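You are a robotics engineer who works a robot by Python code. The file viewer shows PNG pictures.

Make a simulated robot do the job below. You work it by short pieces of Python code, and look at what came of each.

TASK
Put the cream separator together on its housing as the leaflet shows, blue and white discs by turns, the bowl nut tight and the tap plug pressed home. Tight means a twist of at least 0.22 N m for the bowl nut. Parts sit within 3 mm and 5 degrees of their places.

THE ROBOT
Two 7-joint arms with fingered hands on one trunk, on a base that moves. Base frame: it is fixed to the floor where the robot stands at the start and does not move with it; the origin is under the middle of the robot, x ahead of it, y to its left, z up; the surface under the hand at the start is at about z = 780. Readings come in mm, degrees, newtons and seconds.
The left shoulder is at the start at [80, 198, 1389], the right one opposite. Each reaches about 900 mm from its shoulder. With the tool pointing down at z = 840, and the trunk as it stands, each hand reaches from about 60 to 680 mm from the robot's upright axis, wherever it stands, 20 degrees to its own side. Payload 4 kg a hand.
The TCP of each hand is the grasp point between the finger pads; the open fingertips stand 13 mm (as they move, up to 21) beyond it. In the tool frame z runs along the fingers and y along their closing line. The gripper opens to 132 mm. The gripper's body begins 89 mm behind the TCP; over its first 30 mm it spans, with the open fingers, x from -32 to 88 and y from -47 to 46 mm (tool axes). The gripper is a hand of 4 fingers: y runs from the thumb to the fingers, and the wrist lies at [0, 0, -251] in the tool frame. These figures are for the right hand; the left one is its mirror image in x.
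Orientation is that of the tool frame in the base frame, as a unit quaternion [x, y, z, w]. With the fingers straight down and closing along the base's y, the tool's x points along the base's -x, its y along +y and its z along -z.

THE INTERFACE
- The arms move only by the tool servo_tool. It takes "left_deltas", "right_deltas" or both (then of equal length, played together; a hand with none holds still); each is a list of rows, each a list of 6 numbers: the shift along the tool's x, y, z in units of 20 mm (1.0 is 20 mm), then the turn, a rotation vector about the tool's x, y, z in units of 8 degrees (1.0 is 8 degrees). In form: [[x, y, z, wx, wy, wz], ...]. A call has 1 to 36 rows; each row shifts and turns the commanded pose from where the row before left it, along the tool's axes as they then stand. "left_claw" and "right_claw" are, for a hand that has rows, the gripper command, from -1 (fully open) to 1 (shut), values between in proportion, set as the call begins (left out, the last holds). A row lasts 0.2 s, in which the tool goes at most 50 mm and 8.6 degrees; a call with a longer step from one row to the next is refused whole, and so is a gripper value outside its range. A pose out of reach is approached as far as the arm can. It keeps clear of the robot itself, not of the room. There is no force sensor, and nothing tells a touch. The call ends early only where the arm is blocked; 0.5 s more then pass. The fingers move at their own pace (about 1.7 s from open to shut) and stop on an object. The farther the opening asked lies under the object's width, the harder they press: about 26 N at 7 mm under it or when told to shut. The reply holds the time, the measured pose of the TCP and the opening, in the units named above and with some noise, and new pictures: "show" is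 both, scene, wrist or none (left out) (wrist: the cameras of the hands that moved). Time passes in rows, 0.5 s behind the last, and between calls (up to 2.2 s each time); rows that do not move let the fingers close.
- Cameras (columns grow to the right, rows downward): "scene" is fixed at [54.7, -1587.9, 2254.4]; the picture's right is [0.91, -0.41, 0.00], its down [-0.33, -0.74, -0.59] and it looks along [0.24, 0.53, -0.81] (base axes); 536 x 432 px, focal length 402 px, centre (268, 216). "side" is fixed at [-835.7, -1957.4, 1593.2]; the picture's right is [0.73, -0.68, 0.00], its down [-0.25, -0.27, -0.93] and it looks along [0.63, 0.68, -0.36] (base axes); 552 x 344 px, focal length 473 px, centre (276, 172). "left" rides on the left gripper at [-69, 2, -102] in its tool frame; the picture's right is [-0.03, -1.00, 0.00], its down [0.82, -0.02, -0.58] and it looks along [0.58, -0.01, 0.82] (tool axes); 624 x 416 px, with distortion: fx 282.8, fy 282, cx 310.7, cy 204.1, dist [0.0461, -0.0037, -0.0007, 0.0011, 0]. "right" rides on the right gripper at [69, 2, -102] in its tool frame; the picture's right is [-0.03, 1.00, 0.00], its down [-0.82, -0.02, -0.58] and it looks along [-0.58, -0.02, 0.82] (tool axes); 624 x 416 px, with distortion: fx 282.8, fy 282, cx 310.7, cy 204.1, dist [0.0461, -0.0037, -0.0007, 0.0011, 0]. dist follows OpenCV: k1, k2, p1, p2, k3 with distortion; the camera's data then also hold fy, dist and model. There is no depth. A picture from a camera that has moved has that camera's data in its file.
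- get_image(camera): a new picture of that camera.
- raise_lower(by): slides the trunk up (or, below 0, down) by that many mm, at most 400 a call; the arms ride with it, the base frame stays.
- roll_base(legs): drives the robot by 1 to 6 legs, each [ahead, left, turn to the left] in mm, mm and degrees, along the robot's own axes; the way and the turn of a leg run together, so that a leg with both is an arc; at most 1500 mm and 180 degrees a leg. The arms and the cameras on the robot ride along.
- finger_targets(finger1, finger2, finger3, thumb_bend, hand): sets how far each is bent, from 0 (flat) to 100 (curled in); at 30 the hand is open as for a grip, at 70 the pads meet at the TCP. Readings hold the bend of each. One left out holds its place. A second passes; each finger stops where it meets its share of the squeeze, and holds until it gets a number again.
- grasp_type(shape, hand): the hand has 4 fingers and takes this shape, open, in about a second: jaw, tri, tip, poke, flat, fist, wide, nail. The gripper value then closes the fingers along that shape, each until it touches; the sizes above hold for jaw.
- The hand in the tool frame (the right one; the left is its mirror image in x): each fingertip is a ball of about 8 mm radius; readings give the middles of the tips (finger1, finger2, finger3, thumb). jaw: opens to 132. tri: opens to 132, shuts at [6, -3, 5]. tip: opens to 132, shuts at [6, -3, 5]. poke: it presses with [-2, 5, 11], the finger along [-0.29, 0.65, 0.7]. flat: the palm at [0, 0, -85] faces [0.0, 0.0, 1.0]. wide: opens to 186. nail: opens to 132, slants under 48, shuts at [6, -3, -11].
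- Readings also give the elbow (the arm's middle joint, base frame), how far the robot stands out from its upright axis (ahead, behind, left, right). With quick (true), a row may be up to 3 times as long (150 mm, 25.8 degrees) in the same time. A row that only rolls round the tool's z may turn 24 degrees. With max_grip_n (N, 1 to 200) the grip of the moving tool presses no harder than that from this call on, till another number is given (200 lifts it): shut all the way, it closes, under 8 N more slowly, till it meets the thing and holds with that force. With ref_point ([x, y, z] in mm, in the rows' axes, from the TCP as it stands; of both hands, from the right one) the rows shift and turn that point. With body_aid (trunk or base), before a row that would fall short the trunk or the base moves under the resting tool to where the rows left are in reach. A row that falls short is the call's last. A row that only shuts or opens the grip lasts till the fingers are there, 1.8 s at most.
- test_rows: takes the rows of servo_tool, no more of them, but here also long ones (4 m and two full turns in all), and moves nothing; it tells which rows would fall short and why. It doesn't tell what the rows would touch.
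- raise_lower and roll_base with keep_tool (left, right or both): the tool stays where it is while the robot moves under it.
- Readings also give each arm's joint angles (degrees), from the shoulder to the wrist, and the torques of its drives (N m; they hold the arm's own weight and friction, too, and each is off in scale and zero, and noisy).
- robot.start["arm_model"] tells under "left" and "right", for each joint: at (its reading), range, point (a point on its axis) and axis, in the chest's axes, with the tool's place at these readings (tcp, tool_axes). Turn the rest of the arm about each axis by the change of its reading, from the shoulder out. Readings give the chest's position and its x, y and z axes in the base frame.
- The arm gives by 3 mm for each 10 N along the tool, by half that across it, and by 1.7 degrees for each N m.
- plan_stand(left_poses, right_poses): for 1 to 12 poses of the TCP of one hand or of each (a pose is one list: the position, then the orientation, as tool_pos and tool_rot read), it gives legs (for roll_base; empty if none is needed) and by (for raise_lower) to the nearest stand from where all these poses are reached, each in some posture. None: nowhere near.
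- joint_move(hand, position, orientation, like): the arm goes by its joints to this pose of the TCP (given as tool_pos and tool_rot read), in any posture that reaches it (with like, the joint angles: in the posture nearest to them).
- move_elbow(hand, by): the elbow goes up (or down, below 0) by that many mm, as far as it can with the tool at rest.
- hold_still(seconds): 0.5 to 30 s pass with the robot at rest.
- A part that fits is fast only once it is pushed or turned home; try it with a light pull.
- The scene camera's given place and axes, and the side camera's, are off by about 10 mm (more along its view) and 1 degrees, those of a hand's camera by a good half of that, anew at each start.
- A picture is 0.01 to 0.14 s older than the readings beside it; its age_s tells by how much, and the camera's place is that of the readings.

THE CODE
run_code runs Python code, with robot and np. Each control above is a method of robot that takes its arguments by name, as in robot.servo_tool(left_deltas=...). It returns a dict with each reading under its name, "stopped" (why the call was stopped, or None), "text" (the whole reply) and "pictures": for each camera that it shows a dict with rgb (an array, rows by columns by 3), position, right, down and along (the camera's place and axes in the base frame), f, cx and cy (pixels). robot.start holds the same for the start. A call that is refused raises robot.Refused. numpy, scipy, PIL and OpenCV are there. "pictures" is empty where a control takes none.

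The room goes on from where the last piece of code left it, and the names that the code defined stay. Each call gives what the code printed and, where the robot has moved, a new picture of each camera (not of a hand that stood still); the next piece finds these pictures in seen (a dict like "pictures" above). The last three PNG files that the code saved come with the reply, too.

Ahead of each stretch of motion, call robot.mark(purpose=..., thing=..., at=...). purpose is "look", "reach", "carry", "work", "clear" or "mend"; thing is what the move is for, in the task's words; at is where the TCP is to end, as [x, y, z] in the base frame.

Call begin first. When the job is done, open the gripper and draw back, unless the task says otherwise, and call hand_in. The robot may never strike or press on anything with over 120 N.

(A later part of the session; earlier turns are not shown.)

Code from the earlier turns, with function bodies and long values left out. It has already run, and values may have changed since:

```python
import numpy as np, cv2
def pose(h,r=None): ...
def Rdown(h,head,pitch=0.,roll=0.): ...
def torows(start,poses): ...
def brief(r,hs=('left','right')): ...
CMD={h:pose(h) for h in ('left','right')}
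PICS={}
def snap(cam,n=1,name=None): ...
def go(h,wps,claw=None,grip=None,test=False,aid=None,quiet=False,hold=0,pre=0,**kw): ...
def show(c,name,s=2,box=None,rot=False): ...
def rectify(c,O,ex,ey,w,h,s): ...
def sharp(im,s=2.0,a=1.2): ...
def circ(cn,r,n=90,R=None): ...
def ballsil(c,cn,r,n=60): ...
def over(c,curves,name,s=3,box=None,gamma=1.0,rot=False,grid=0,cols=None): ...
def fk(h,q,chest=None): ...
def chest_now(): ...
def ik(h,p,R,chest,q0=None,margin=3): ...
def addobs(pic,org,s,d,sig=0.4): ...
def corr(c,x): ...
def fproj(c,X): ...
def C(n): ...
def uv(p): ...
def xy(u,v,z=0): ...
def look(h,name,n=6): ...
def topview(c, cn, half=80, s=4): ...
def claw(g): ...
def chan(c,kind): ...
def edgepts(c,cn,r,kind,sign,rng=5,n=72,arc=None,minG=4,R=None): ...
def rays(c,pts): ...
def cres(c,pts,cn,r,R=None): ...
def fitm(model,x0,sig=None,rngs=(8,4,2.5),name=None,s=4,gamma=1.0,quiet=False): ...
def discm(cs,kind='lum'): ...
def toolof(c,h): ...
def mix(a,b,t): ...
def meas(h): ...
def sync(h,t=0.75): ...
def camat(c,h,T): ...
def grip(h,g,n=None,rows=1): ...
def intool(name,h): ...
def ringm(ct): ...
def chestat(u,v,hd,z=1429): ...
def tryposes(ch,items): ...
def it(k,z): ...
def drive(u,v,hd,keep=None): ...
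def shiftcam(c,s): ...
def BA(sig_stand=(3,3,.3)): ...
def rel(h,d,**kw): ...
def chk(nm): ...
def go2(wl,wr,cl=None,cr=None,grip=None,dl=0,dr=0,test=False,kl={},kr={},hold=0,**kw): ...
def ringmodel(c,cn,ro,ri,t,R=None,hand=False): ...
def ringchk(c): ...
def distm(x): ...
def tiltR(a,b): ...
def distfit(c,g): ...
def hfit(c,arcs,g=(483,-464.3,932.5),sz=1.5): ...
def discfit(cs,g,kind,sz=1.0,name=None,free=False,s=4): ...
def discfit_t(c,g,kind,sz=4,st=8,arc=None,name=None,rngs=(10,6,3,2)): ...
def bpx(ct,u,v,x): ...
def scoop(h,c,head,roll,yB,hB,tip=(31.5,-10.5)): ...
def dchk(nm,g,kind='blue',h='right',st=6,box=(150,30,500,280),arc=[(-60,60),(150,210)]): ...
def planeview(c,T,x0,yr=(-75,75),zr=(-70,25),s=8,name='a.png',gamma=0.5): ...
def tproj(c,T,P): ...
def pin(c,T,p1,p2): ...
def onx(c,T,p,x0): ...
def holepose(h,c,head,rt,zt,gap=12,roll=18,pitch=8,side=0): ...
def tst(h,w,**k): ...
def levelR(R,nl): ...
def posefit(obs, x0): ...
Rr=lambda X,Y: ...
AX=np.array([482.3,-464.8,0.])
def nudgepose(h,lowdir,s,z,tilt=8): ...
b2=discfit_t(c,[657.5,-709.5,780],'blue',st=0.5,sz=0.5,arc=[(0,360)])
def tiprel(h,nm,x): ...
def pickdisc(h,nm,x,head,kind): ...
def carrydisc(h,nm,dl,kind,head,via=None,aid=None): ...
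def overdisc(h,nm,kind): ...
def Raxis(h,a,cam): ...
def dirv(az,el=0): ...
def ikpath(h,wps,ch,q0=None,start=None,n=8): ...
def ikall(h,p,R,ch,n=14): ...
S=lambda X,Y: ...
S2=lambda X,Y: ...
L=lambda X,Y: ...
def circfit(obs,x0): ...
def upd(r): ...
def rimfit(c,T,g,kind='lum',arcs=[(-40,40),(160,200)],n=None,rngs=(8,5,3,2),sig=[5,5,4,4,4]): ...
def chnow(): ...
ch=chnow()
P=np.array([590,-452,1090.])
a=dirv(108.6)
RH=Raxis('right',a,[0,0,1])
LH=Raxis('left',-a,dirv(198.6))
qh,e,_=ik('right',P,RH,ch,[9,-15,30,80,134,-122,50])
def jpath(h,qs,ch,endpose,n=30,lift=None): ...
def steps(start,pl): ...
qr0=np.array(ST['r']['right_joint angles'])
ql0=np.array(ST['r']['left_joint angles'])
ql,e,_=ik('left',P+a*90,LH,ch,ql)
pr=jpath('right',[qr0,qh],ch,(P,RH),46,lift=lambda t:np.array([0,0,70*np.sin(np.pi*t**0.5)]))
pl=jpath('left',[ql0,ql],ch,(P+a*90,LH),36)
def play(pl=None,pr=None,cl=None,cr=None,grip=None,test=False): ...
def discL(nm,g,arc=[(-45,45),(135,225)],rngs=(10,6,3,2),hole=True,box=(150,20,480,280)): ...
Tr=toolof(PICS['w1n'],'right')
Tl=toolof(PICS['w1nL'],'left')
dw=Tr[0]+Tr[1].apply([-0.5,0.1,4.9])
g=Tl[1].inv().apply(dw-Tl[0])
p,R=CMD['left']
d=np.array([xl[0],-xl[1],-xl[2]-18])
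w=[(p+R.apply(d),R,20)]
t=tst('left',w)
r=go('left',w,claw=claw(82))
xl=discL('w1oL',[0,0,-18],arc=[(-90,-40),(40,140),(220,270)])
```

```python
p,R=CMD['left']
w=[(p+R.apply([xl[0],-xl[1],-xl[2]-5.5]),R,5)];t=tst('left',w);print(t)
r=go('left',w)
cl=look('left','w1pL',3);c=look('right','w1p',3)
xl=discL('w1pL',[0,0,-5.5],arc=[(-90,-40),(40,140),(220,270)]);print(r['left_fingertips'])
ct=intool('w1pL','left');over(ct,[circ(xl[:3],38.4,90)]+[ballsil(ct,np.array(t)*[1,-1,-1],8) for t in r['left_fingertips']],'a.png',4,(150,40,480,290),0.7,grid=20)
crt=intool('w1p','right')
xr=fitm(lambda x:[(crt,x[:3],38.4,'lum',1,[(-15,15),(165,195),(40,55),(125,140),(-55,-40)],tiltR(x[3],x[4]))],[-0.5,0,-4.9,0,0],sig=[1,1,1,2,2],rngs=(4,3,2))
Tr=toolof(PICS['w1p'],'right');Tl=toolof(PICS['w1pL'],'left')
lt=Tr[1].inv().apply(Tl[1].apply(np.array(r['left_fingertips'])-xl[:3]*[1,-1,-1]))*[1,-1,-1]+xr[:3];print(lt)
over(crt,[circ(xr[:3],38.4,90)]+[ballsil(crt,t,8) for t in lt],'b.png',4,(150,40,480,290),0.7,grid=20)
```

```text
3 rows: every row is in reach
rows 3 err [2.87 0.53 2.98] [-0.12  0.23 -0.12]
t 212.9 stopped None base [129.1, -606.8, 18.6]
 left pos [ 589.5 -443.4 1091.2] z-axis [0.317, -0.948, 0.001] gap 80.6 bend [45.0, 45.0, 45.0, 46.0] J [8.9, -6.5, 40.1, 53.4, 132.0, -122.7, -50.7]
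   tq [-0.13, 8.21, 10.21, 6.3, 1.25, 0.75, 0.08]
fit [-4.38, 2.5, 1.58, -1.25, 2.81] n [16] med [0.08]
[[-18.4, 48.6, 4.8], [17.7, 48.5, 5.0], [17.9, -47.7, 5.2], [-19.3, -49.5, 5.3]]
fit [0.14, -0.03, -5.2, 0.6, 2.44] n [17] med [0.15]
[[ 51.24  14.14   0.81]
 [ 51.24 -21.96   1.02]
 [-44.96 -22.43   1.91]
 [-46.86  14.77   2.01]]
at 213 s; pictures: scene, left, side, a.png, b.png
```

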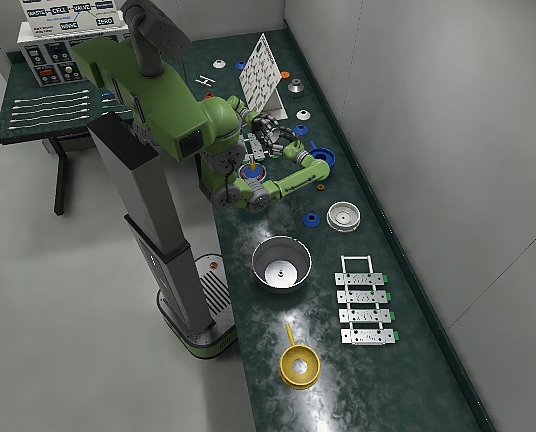

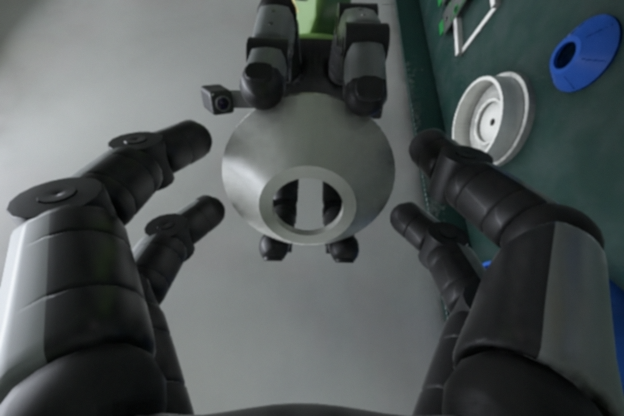

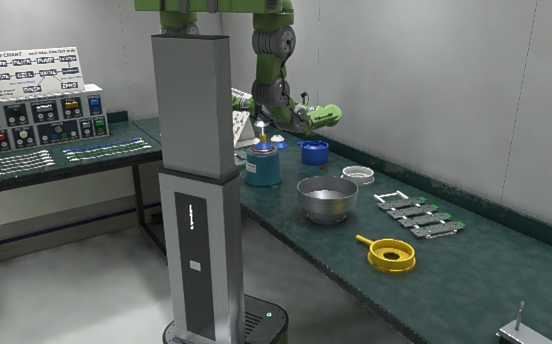

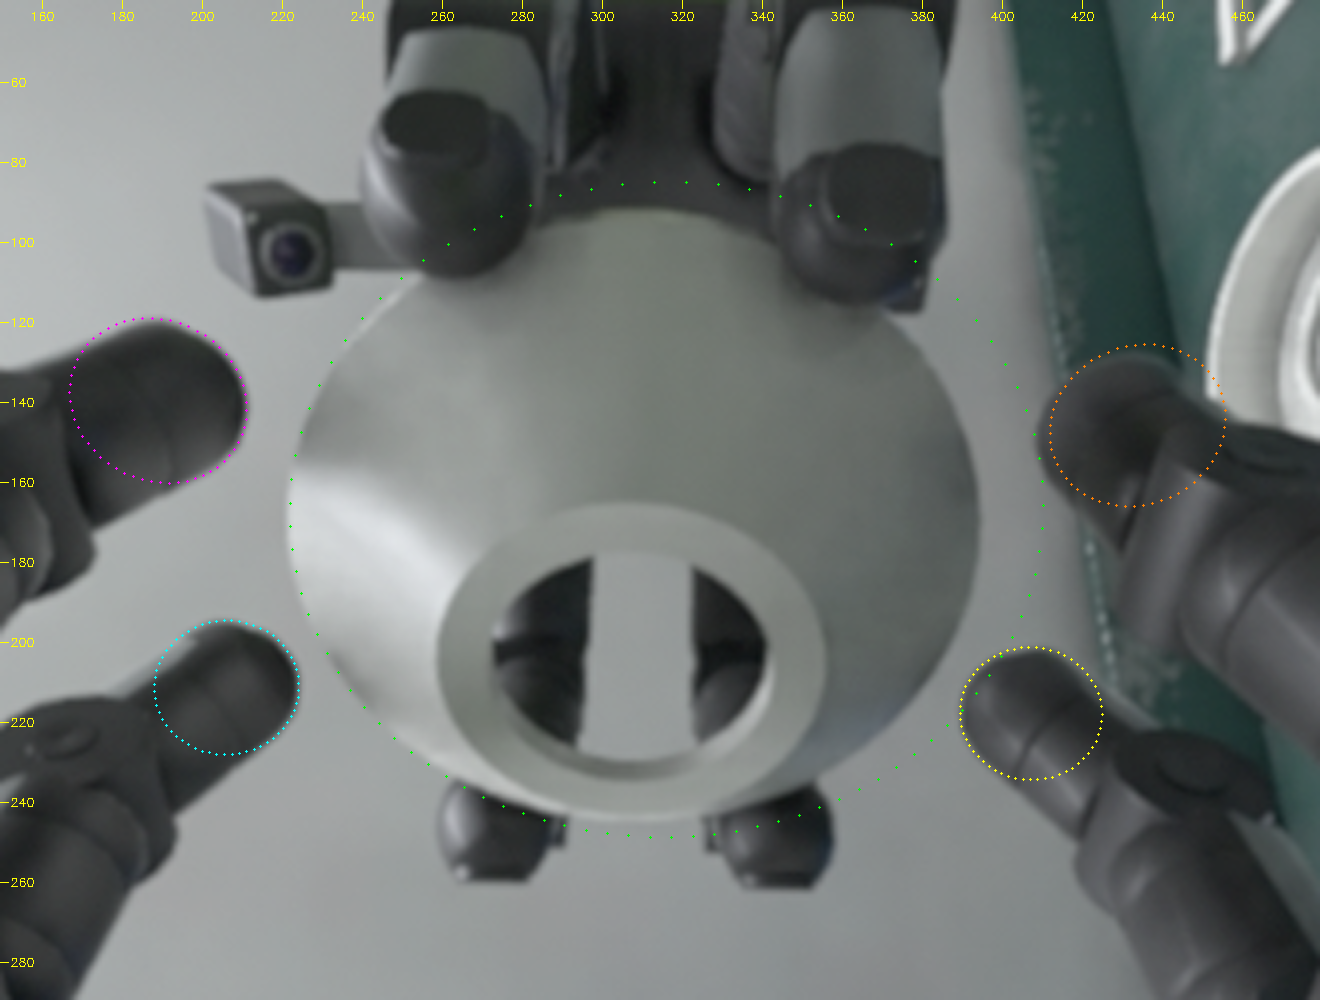

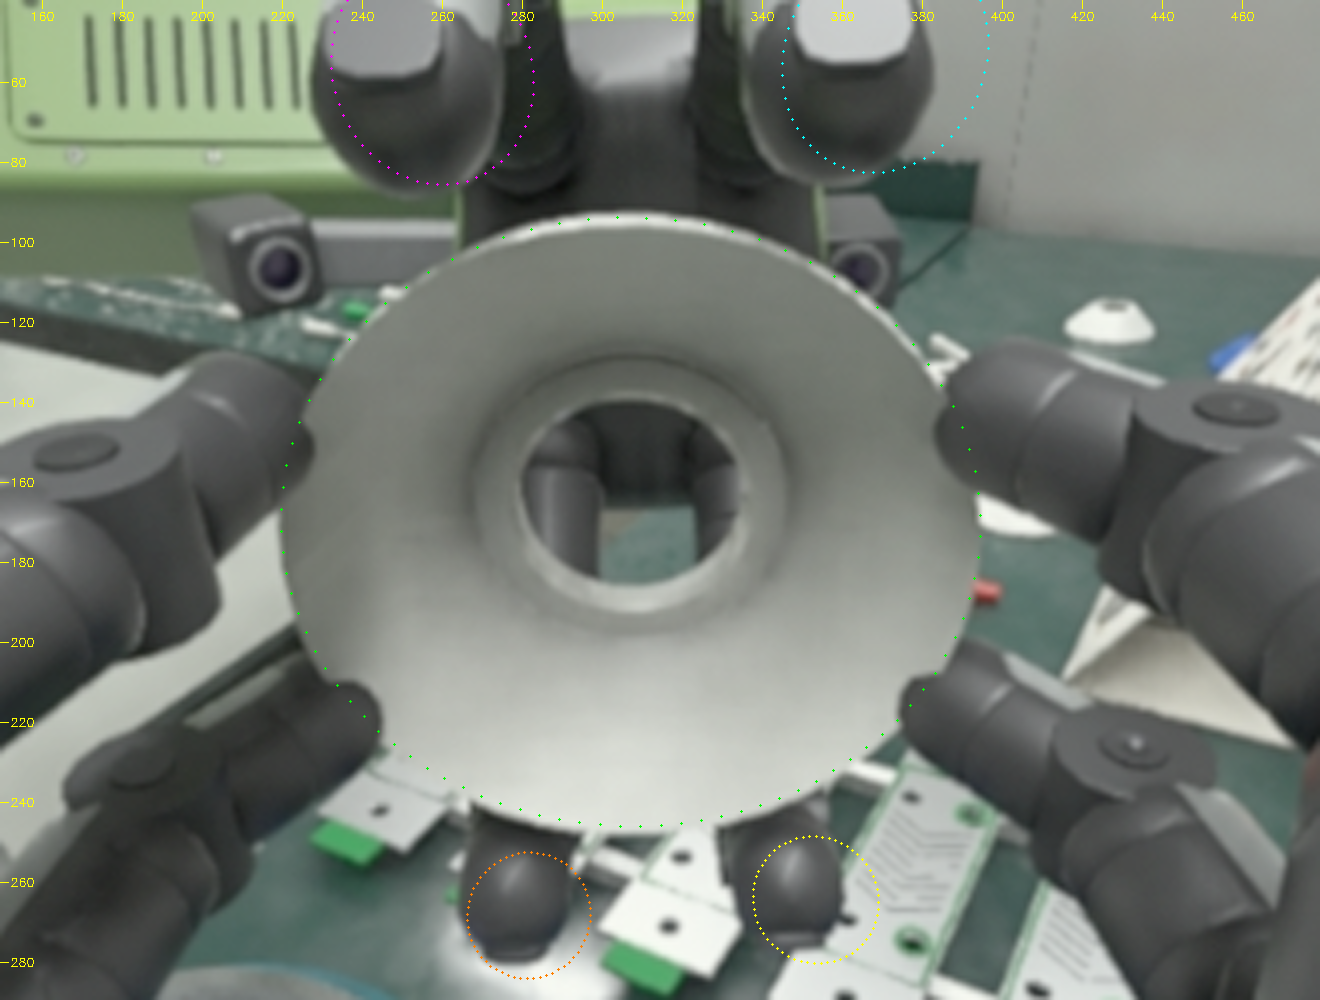

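```python
A4=lambda X,Y:(150+X/4-.5,40+Y/4-.5)
obs=[(ct,38.4,-18.6,[A4(289,530),A4(312,400),A4(362,322),A4(640,208),A4(900,335),A4(962,430),A4(980,520),A4(945,655),A4(860,750),A4(400,735),A4(330,650)]),
     (ct,19,0,[A4(437,665),A4(635,503),A4(826,660),A4(635,821)]),(ct,13.5,0,[A4(493,660),A4(635,549),A4(774,660),A4(635,780)])]
xx,e=posefit(obs,np.array([0,0,13,0,0.]));print(xx,e,'rim plane tool z',-(xx[2]-19.3))
lt=Tr[1].inv().apply(Tl[1].apply(np.array(r['left_fingertips'])-(xx[:3]-[0,0,19.3])*[1,-1,-1]))*[1,-1,-1]+xr[:3];print(lt)
over(crt,[circ(xr[:3],38.4,90)]+[ballsil(crt,t,8) for t in lt],'b.png',4,(150,40,480,290),0.7,grid=20)
```

```text
[ 0.47 -0.77 12.51  0.27  0.03] 1.2277646767005785 rim plane tool z 6.791398749079939
[[ 47.9   18.97  -7.54]
 [ 47.9  -17.13  -7.33]
 [-48.3  -17.6   -6.44]
 [-50.2   19.6   -6.34]]
at 213 s; pictures: b.png
```

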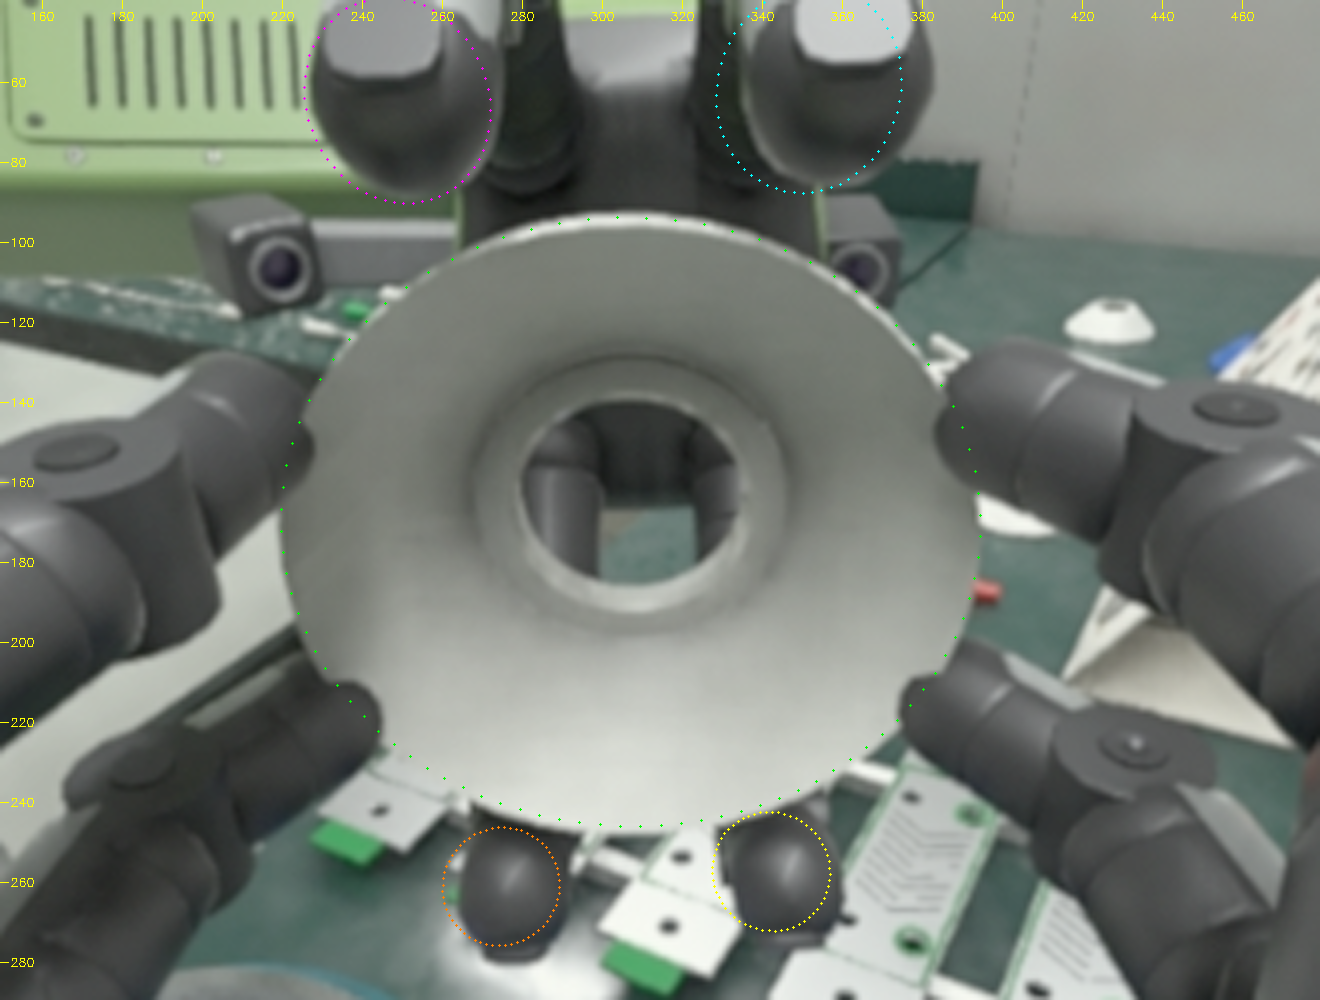

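```python
r=grip('left',61,8,5)
cl=look('left','w1qL',3);c=look('right','w1q',3)
over(cl,[],'a.png',4,(150,40,480,290),0.7,grid=20);over(c,[],'b.png',4,(150,40,480,290),0.7,grid=20)
```

```text
t 215.0 stopped None base [129.1, -606.8, 18.6]
 left pos [ 589.5 -443.2 1091.4] z-axis [0.317, -0.948, 0.003] gap 62.6 bend [51.0, 51.0, 51.0, 50.0] J [8.9, -6.5, 40.1, 53.4, 132.0, -122.7, -50.7]
   tq [-0.46, 8.25, 9.77, 5.99, 1.09, 0.64, 0.06]
   tips [[-17.5, 39.2, 5.0], [18.0, 39.7, 5.0], [18.5, -39.8, 4.8], [-19.5, -40.0, 5.3]]
at 215 s; pictures: scene, right, left, side, a.png, b.png
```

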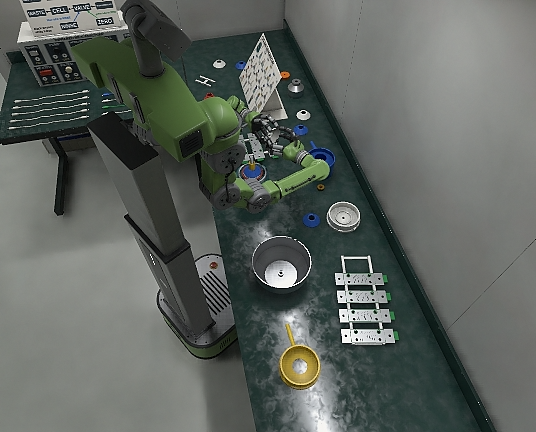

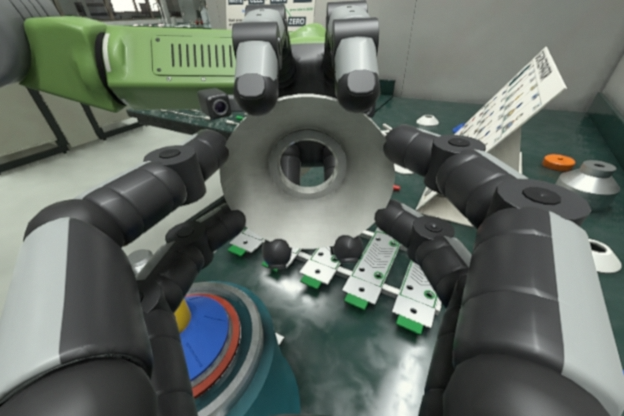

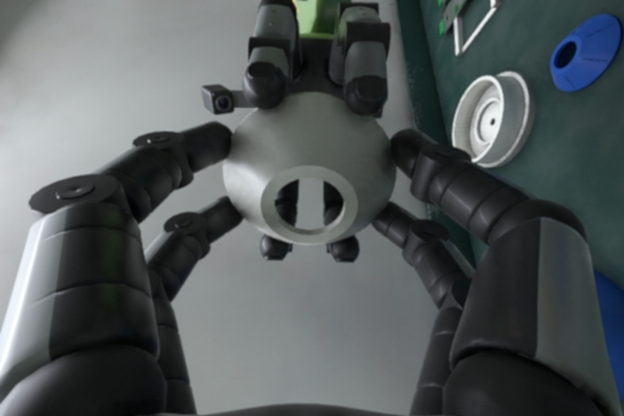

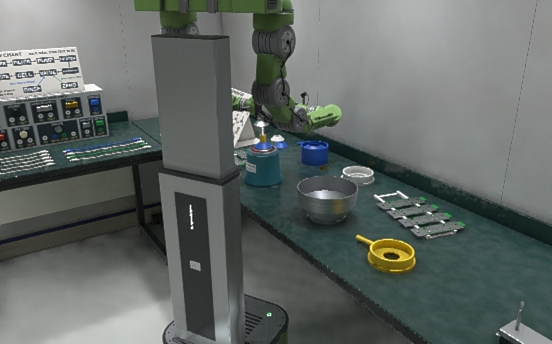

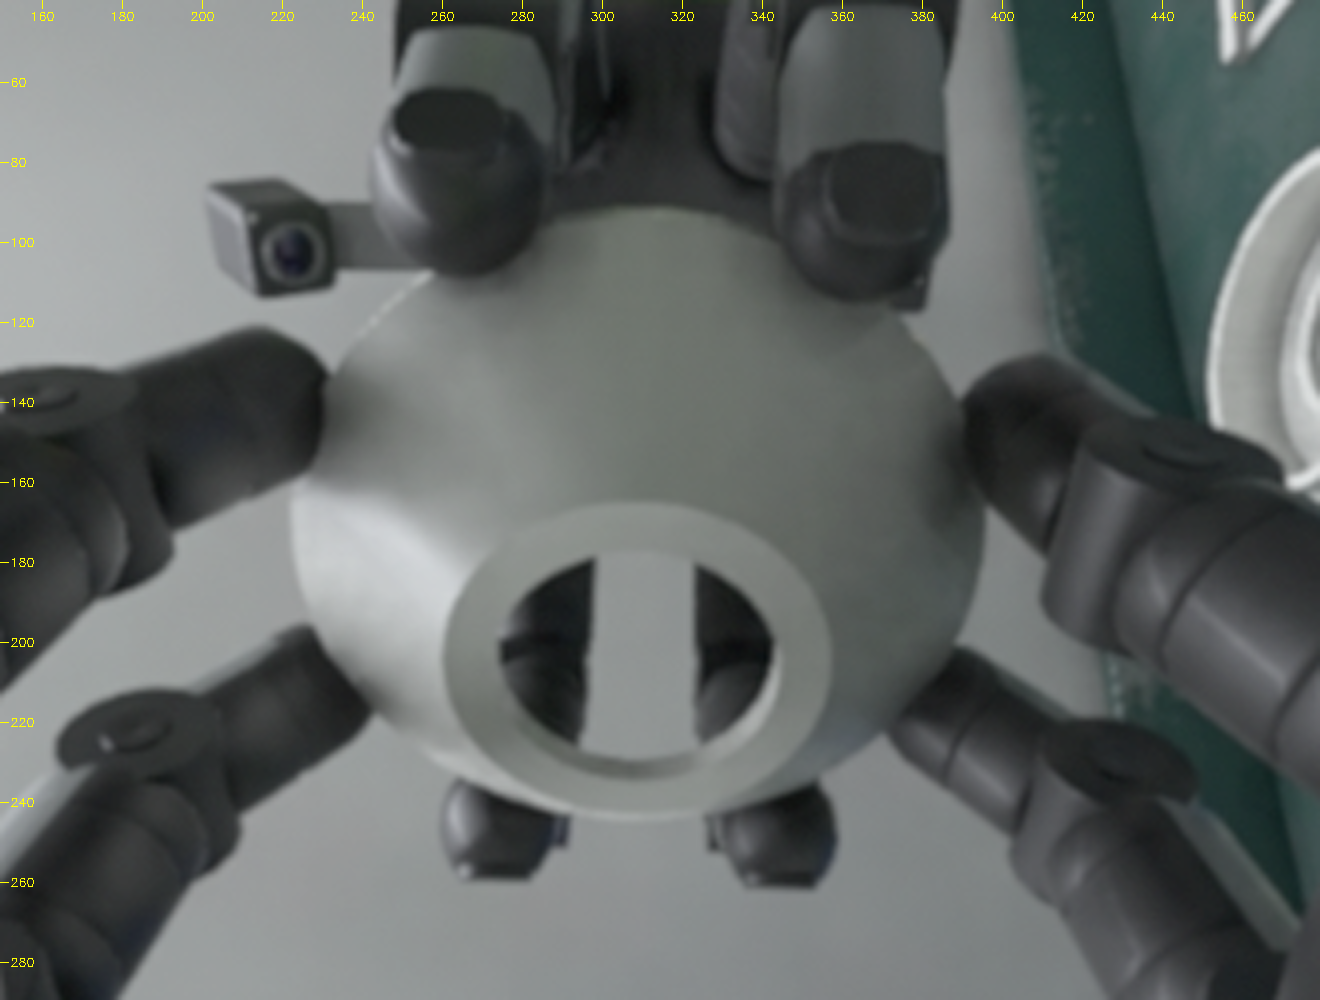

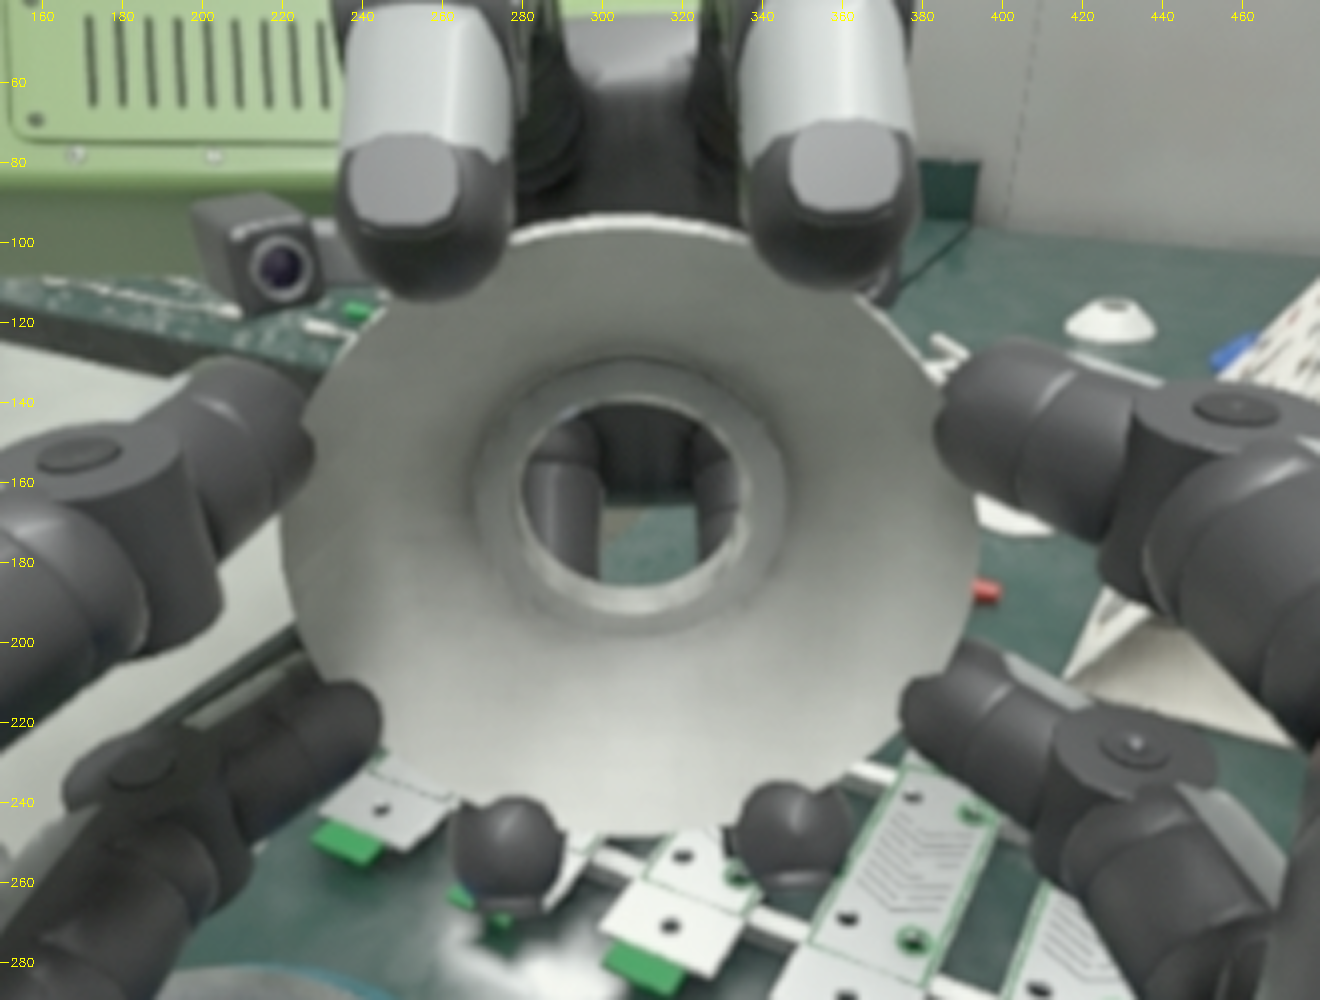

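```python
r=grip('right',82,None,2)
cl=look('left','w1rL',3);over(cl,[],'a.png',3,(150,40,480,290),0.7,grid=20)
print(r['left_fingertips'])
print(sync('left',0.6),sync('right',0.6))
pL,RL=CMD['left'];pR,RR=CMD['right']
for hd in (18,0,-20):
    Rd=Rdown('left',hd)
    wl=[(pL+[-20,5,5],mix((pL,RL),(pL,Rd),0.3)[1]),(AX+[0,0,1062],Rd),(AX+[0,0,960],Rd)]
    print('L',hd,tst('left',wl))
for hd in (60,40,20,0):
    p,R=holepose('right',b2[:3],hd,-2,31)
    wr=[(pR-a*70,RR),(p+[0,0,120],R),(p,R),(p-[0,0,20],R)]
    print('R',hd,tst('right',wr))
```

```text
t 216.4 stopped None base [129.1, -606.8, 18.6]
 right pos [ 591.1 -452.8 1089.7] z-axis [-0.317, 0.949, 0.004] gap 80.3 bend [45.0, 45.0, 46.0, 46.0] J [7.7, -7.2, 40.9, 52.9, 131.2, -120.8, 38.0]
   tq [-0.88, 9.36, 9.05, 7.37, 1.08, 0.42, 0.0]
   tips [[17.8, 48.7, 4.4], [-17.9, 49.0, 5.9], [-18.1, -48.2, 5.1], [17.9, -48.7, 4.6]]
[[-17.5, 39.2, 5.0], [18.0, 39.7, 5.0], [18.5, -39.8, 4.8], [-19.5, -40.0, 5.3]]
(array([2.49, 0.43, 2.48]), array([-0.15,  0.08, -0.15])) (array([ 0.66, -0.21, -0.35]), array([ 0.19,  0.29, -0.12]))
L 18 15 rows: every row is in reach
L 0 16 rows: every row is in reach
L -20 16 rows: every row is in reach
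R 60 23 rows: right hand would fall short: row 7, 8, 10 (row 7: joint 4, 6 at its end (1 is at the shoulder); short by 4.0 mm and 2.0 degrees; another posture of the arm reach
R 40 22 rows: every row is in reach
R 20 20 rows: every row is in reach
R 0 20 rows: every row is in reach
at 216 s; pictures: scene, right, side, a.png
```

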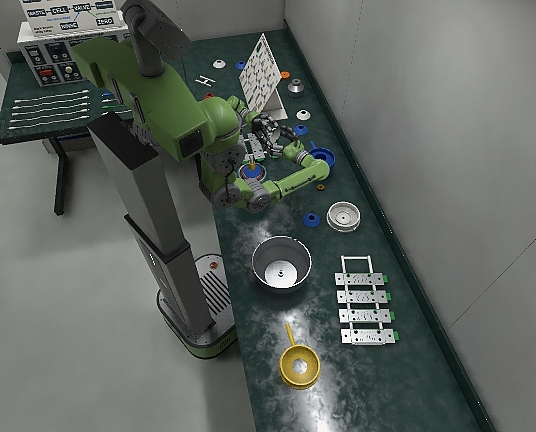

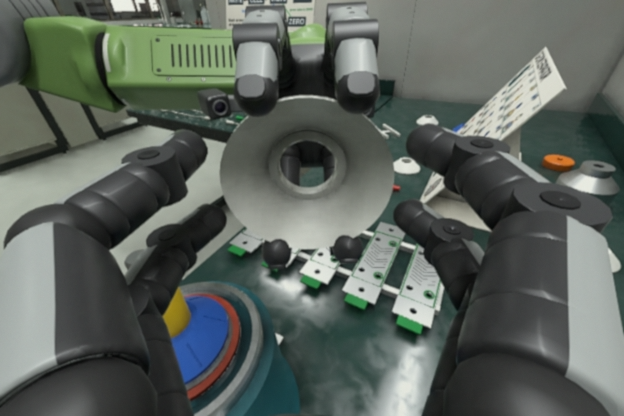

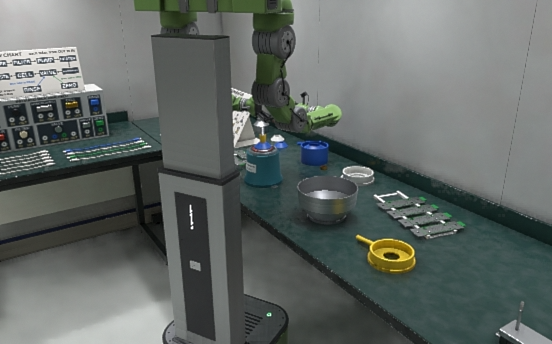

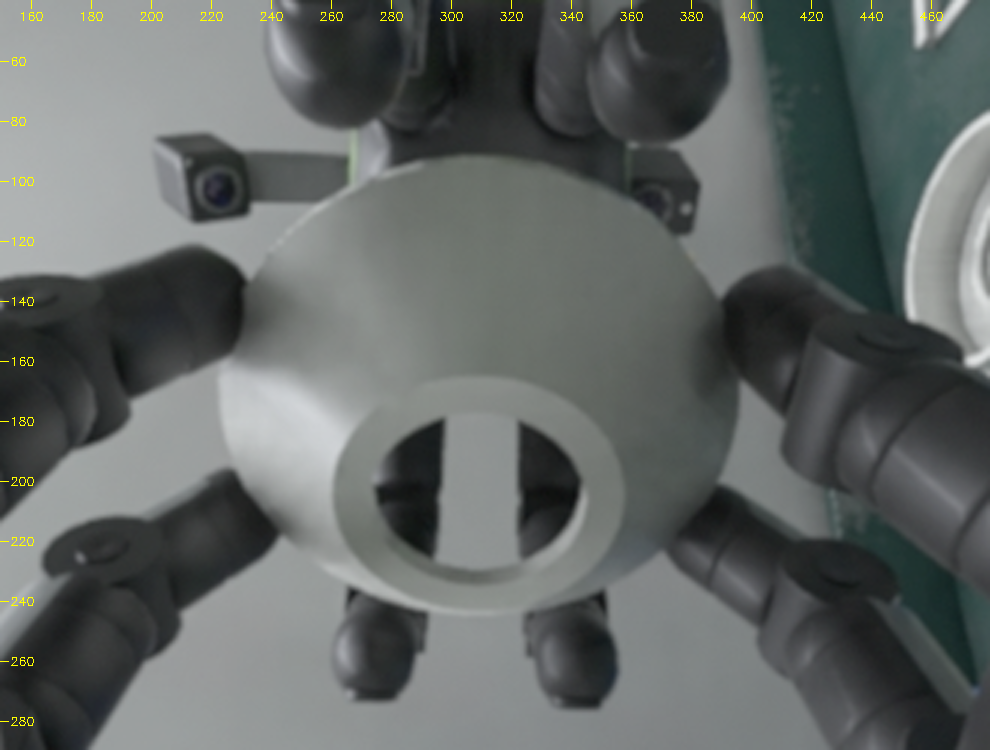

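```python
robot.mark(purpose='carry',thing='white disc',at=[482,-465,960])
Rd=Rdown('left',18)
wl=[(pL+[-20,5,5],mix((pL,RL),(pL,Rd),0.3)[1]),(AX+[0,0,1058],Rd)]
p,R=holepose('right',b2[:3],20,-2,50)
wr=[(pR-a*70,RR),(p+[0,0,100],R),(p,R,25)]
if go2(wl,wr,dl=3,test=True):
    r=go2(wl,wr,dl=3)
    cl=look('left','w1sL',3);Tl=toolof(PICS['w1sL'],'left')
    xg=discfit_t(cl,Tl[0]+Tl[1].apply([0.5,0.3,6.8]),'lum',st=2,sz=2,arc=[(-45,45),(135,225)])
    hh=hfit(cl,[(0,360)])
    print(Tl[1].inv().apply(xg[:3]-Tl[0]),xg[:3]-hh,Tl[0]-CMD['left'][0])
    over(cl,[circ(xg[:3],38.4,90,tiltR(*xg[3:])),circ(hh,55.5,90)],'a.png',4,(150,0,480,270),0.8,grid=20)
```

```text
21 every row is in reach
left fingertips at the last pose, as now bent (base frame): [[478.0, -507.0, 1054.0], [512.0, -496.0, 1054.0], [488.0, -422.0, 1054.0], [452.0, -432.0, 1054.0]]
right fingertips at the last pose, as now bent (base frame): [[638.0, -655.0, 850.0], [671.0, -643.0, 855.0], [707.0, -728.0, 825.0], [674.0, -741.0, 820.0]]
rows 21 [array([-0.4, -1.8,  1.6]), array([ 2.42, -0.63, -1.09])]
t 221.7 stopped None base [129.1, -606.8, 18.6]
 left pos [ 481.9 -466.6 1059.6] z-axis [-0.001, 0.004, -1.0] gap 62.5 bend [51.0, 51.0, 51.0, 50.0] J [-30.9, -34.9, 82.8, 68.1, 67.7, -157.0, 8.2]
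   tq [-0.28, 4.61, 10.87, 6.6, 0.26, 0.19, 0.03]
 right pos [ 672.6 -694.7  840.5] z-axis [0.015, 0.336, -0.942] gap 80.4 bend [45.0, 45.0, 45.0, 46.0] J [20.3, 2.2, 14.6, 73.3, 54.8, -109.0, -78.2]
   tq [-0.55, 9.61, 8.31, 6.53, 0.4, 0.02, -0.09]
fit [484.26, -464.84, 1052.21, 0.88, -0.49] n [34, 25] med [0.15, 0.16]
fit [482.86, -464.29, 931.26] n [43] med [0.07]
[0.41 0.27 7.2 ] [  1.4   -0.55 120.95] [1.51 0.05 1.4 ]
at 222 s; pictures: scene, right, left, side, a.png
```

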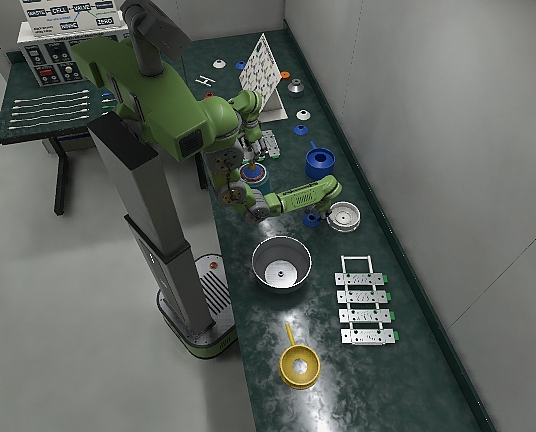

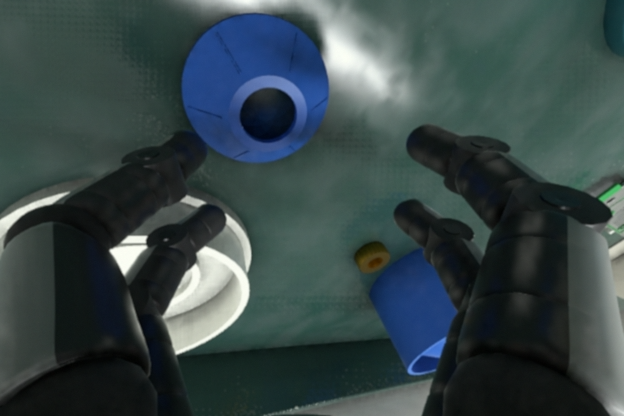

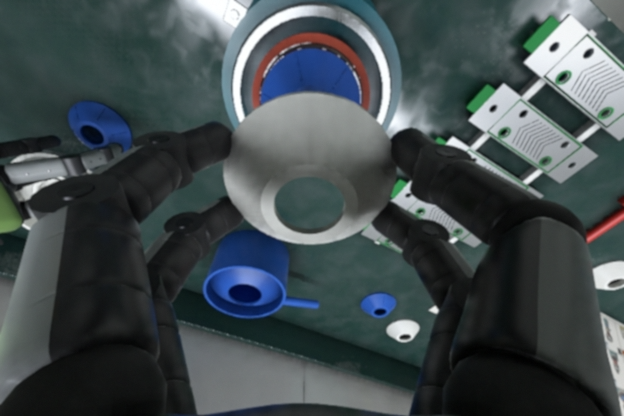

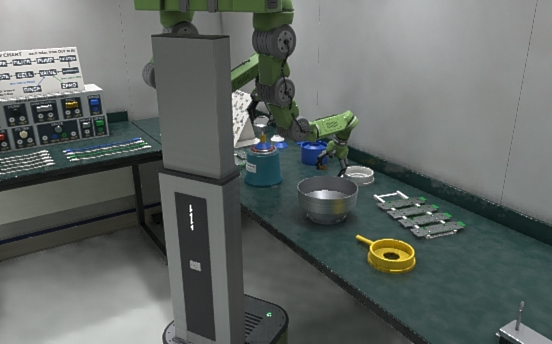

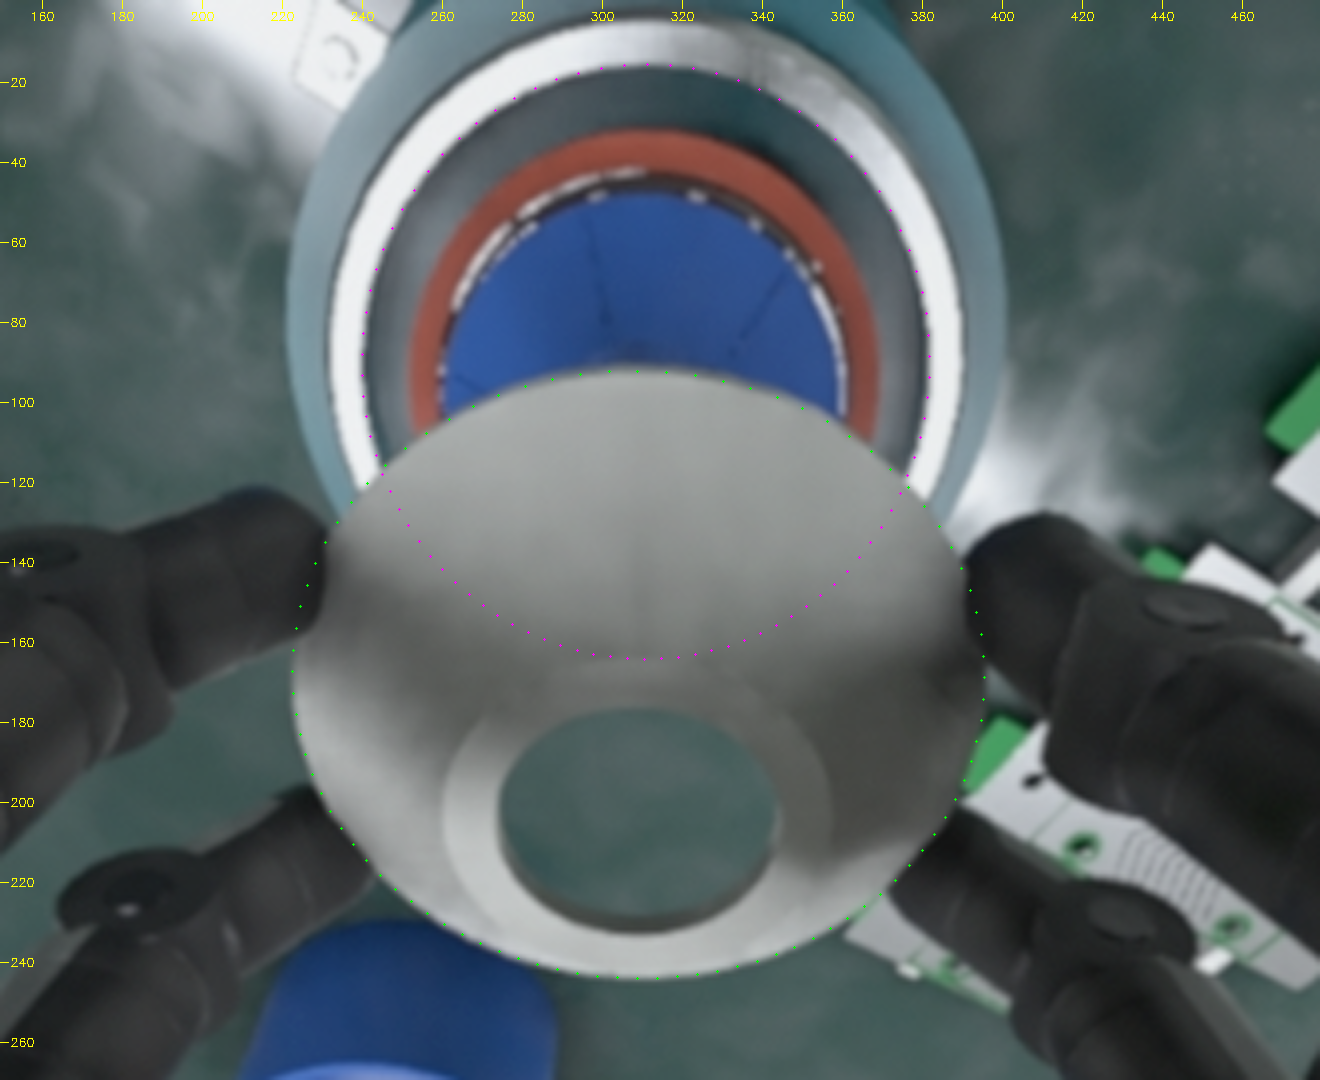

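```python
r=rel('left',[-1.4,0.55,-69],v=16)
cl=look('left','w1tL',3);Tl=toolof(PICS['w1tL'],'left')
xg=discfit_t(cl,Tl[0]+Tl[1].apply([0.4,0.3,7.2]),'lum',st=1,sz=1,arc=[(-45,45),(135,225)])
hh=hfit(cl,[(0,360)])
print(Tl[1].inv().apply(xg[:3]-Tl[0]),xg[:3]-hh,Tl[0]-CMD['left'][0])
over(cl,[circ(xg[:3]+[0,0,19.3],13.5,60),circ(hh+[0,0,63.6],12.5,60),circ(hh+[0,0,96.6],7,40)],'a.png',9,(250,150,370,270),0.8,grid=10)
```

```text
rows 7 err [0.4  1.25 0.3 ] [0.23 0.04 0.06]
t 223.4 stopped None base [129.1, -606.8, 18.6]
 left pos [ 481.3 -463.   989.3] z-axis [-0.001, 0.004, -1.0] gap 62.5 bend [51.0, 51.0, 51.0, 50.0] J [-30.7, -30.8, 66.7, 73.5, 54.4, -140.9, -5.3]
   tq [-0.31, 5.02, 10.59, 6.6, 0.24, 0.18, -0.04]
fit [480.77, -464.07, 984.09, 0.7, -0.21] n [29, 30] med [0.27, 0.17]
fit [481.6, -465.23, 932.87] n [47] med [0.13]
[-0.14  0.24  6.45] [-0.83  1.16 51.22] [-0.07  0.43  1.55]
at 223 s; pictures: scene, left, side, a.png
```

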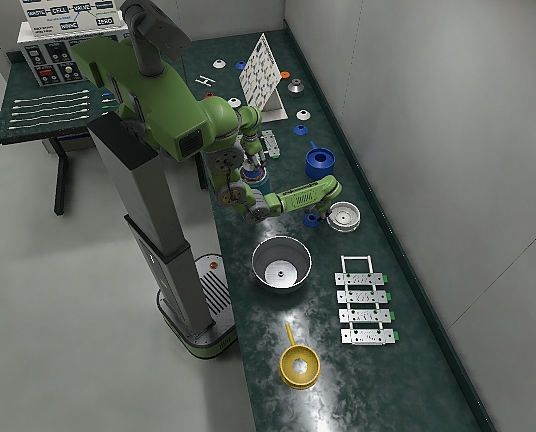

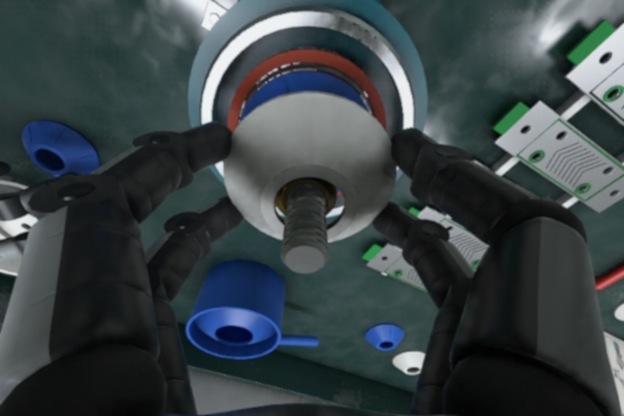

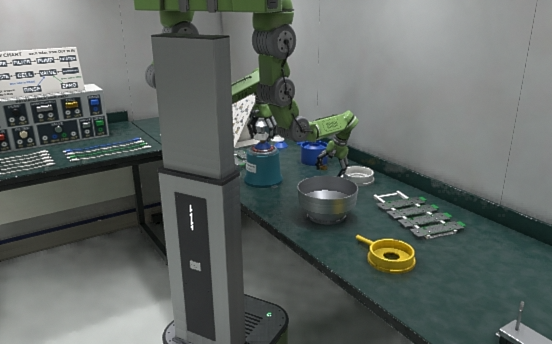

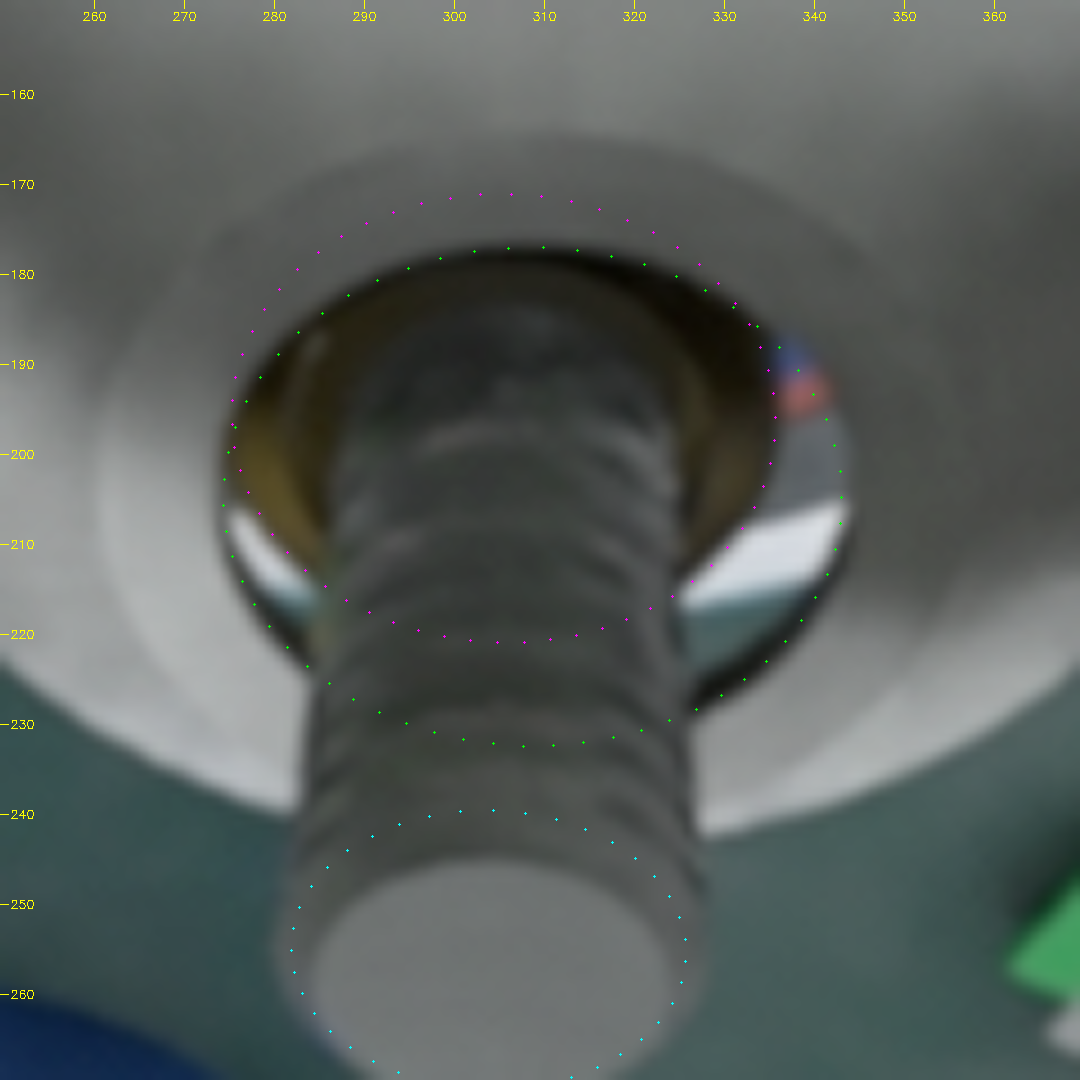

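```python
p,R=CMD['left']
r=go('left',[(p+[0.9,-1.3,-2],R,2),(p+[0.9,-1.3,-14],R,3)],blend=1)
cl=look('left','w1uL',3);Tl=toolof(PICS['w1uL'],'left')
xg=discfit_t(cl,Tl[0]+Tl[1].apply([0.4,0.3,7.2]),'lum',st=3,sz=2,arc=[(-45,45),(135,225)])
hh=hfit(cl,[(0,360)])
print(Tl[1].inv().apply(xg[:3]-Tl[0]),xg[:3]-hh,Tl[0]-CMD['left'][0])
over(cl,[circ(xg[:3]+[0,0,19.3],13.5,60),circ(hh+[0,0,63.6],12.5,60),circ(hh+[0,0,96.6],7,40)],'a.png',6,(220,140,400,310),0.7,grid=10)
```

```text
rows 6 err [ 0.3  -0.65  0.3 ] [0.21 0.15 0.06]
t 224.9 stopped None base [129.1, -606.8, 18.6]
 left pos [ 482.1 -466.2  975.3] z-axis [-0.003, 0.004, -1.0] gap 62.5 bend [51.0, 51.0, 51.0, 50.0] J [-30.9, -29.8, 64.0, 73.7, 52.3, -138.1, -7.1]
   tq [-0.29, 5.2, 10.17, 6.68, 0.25, 0.15, 0.02]
fit [481.49, -465.23, 968.33, 0.61, -0.1] n [28, 32] med [0.12, 0.23]
fit [482.1, -464.68, 930.78] n [44] med [0.15]
[-0.24  0.19  6.36] [-0.61 -0.56 37.55] [-0.12  0.55 -0.31]
at 225 s; pictures: scene, left, side, a.png
```

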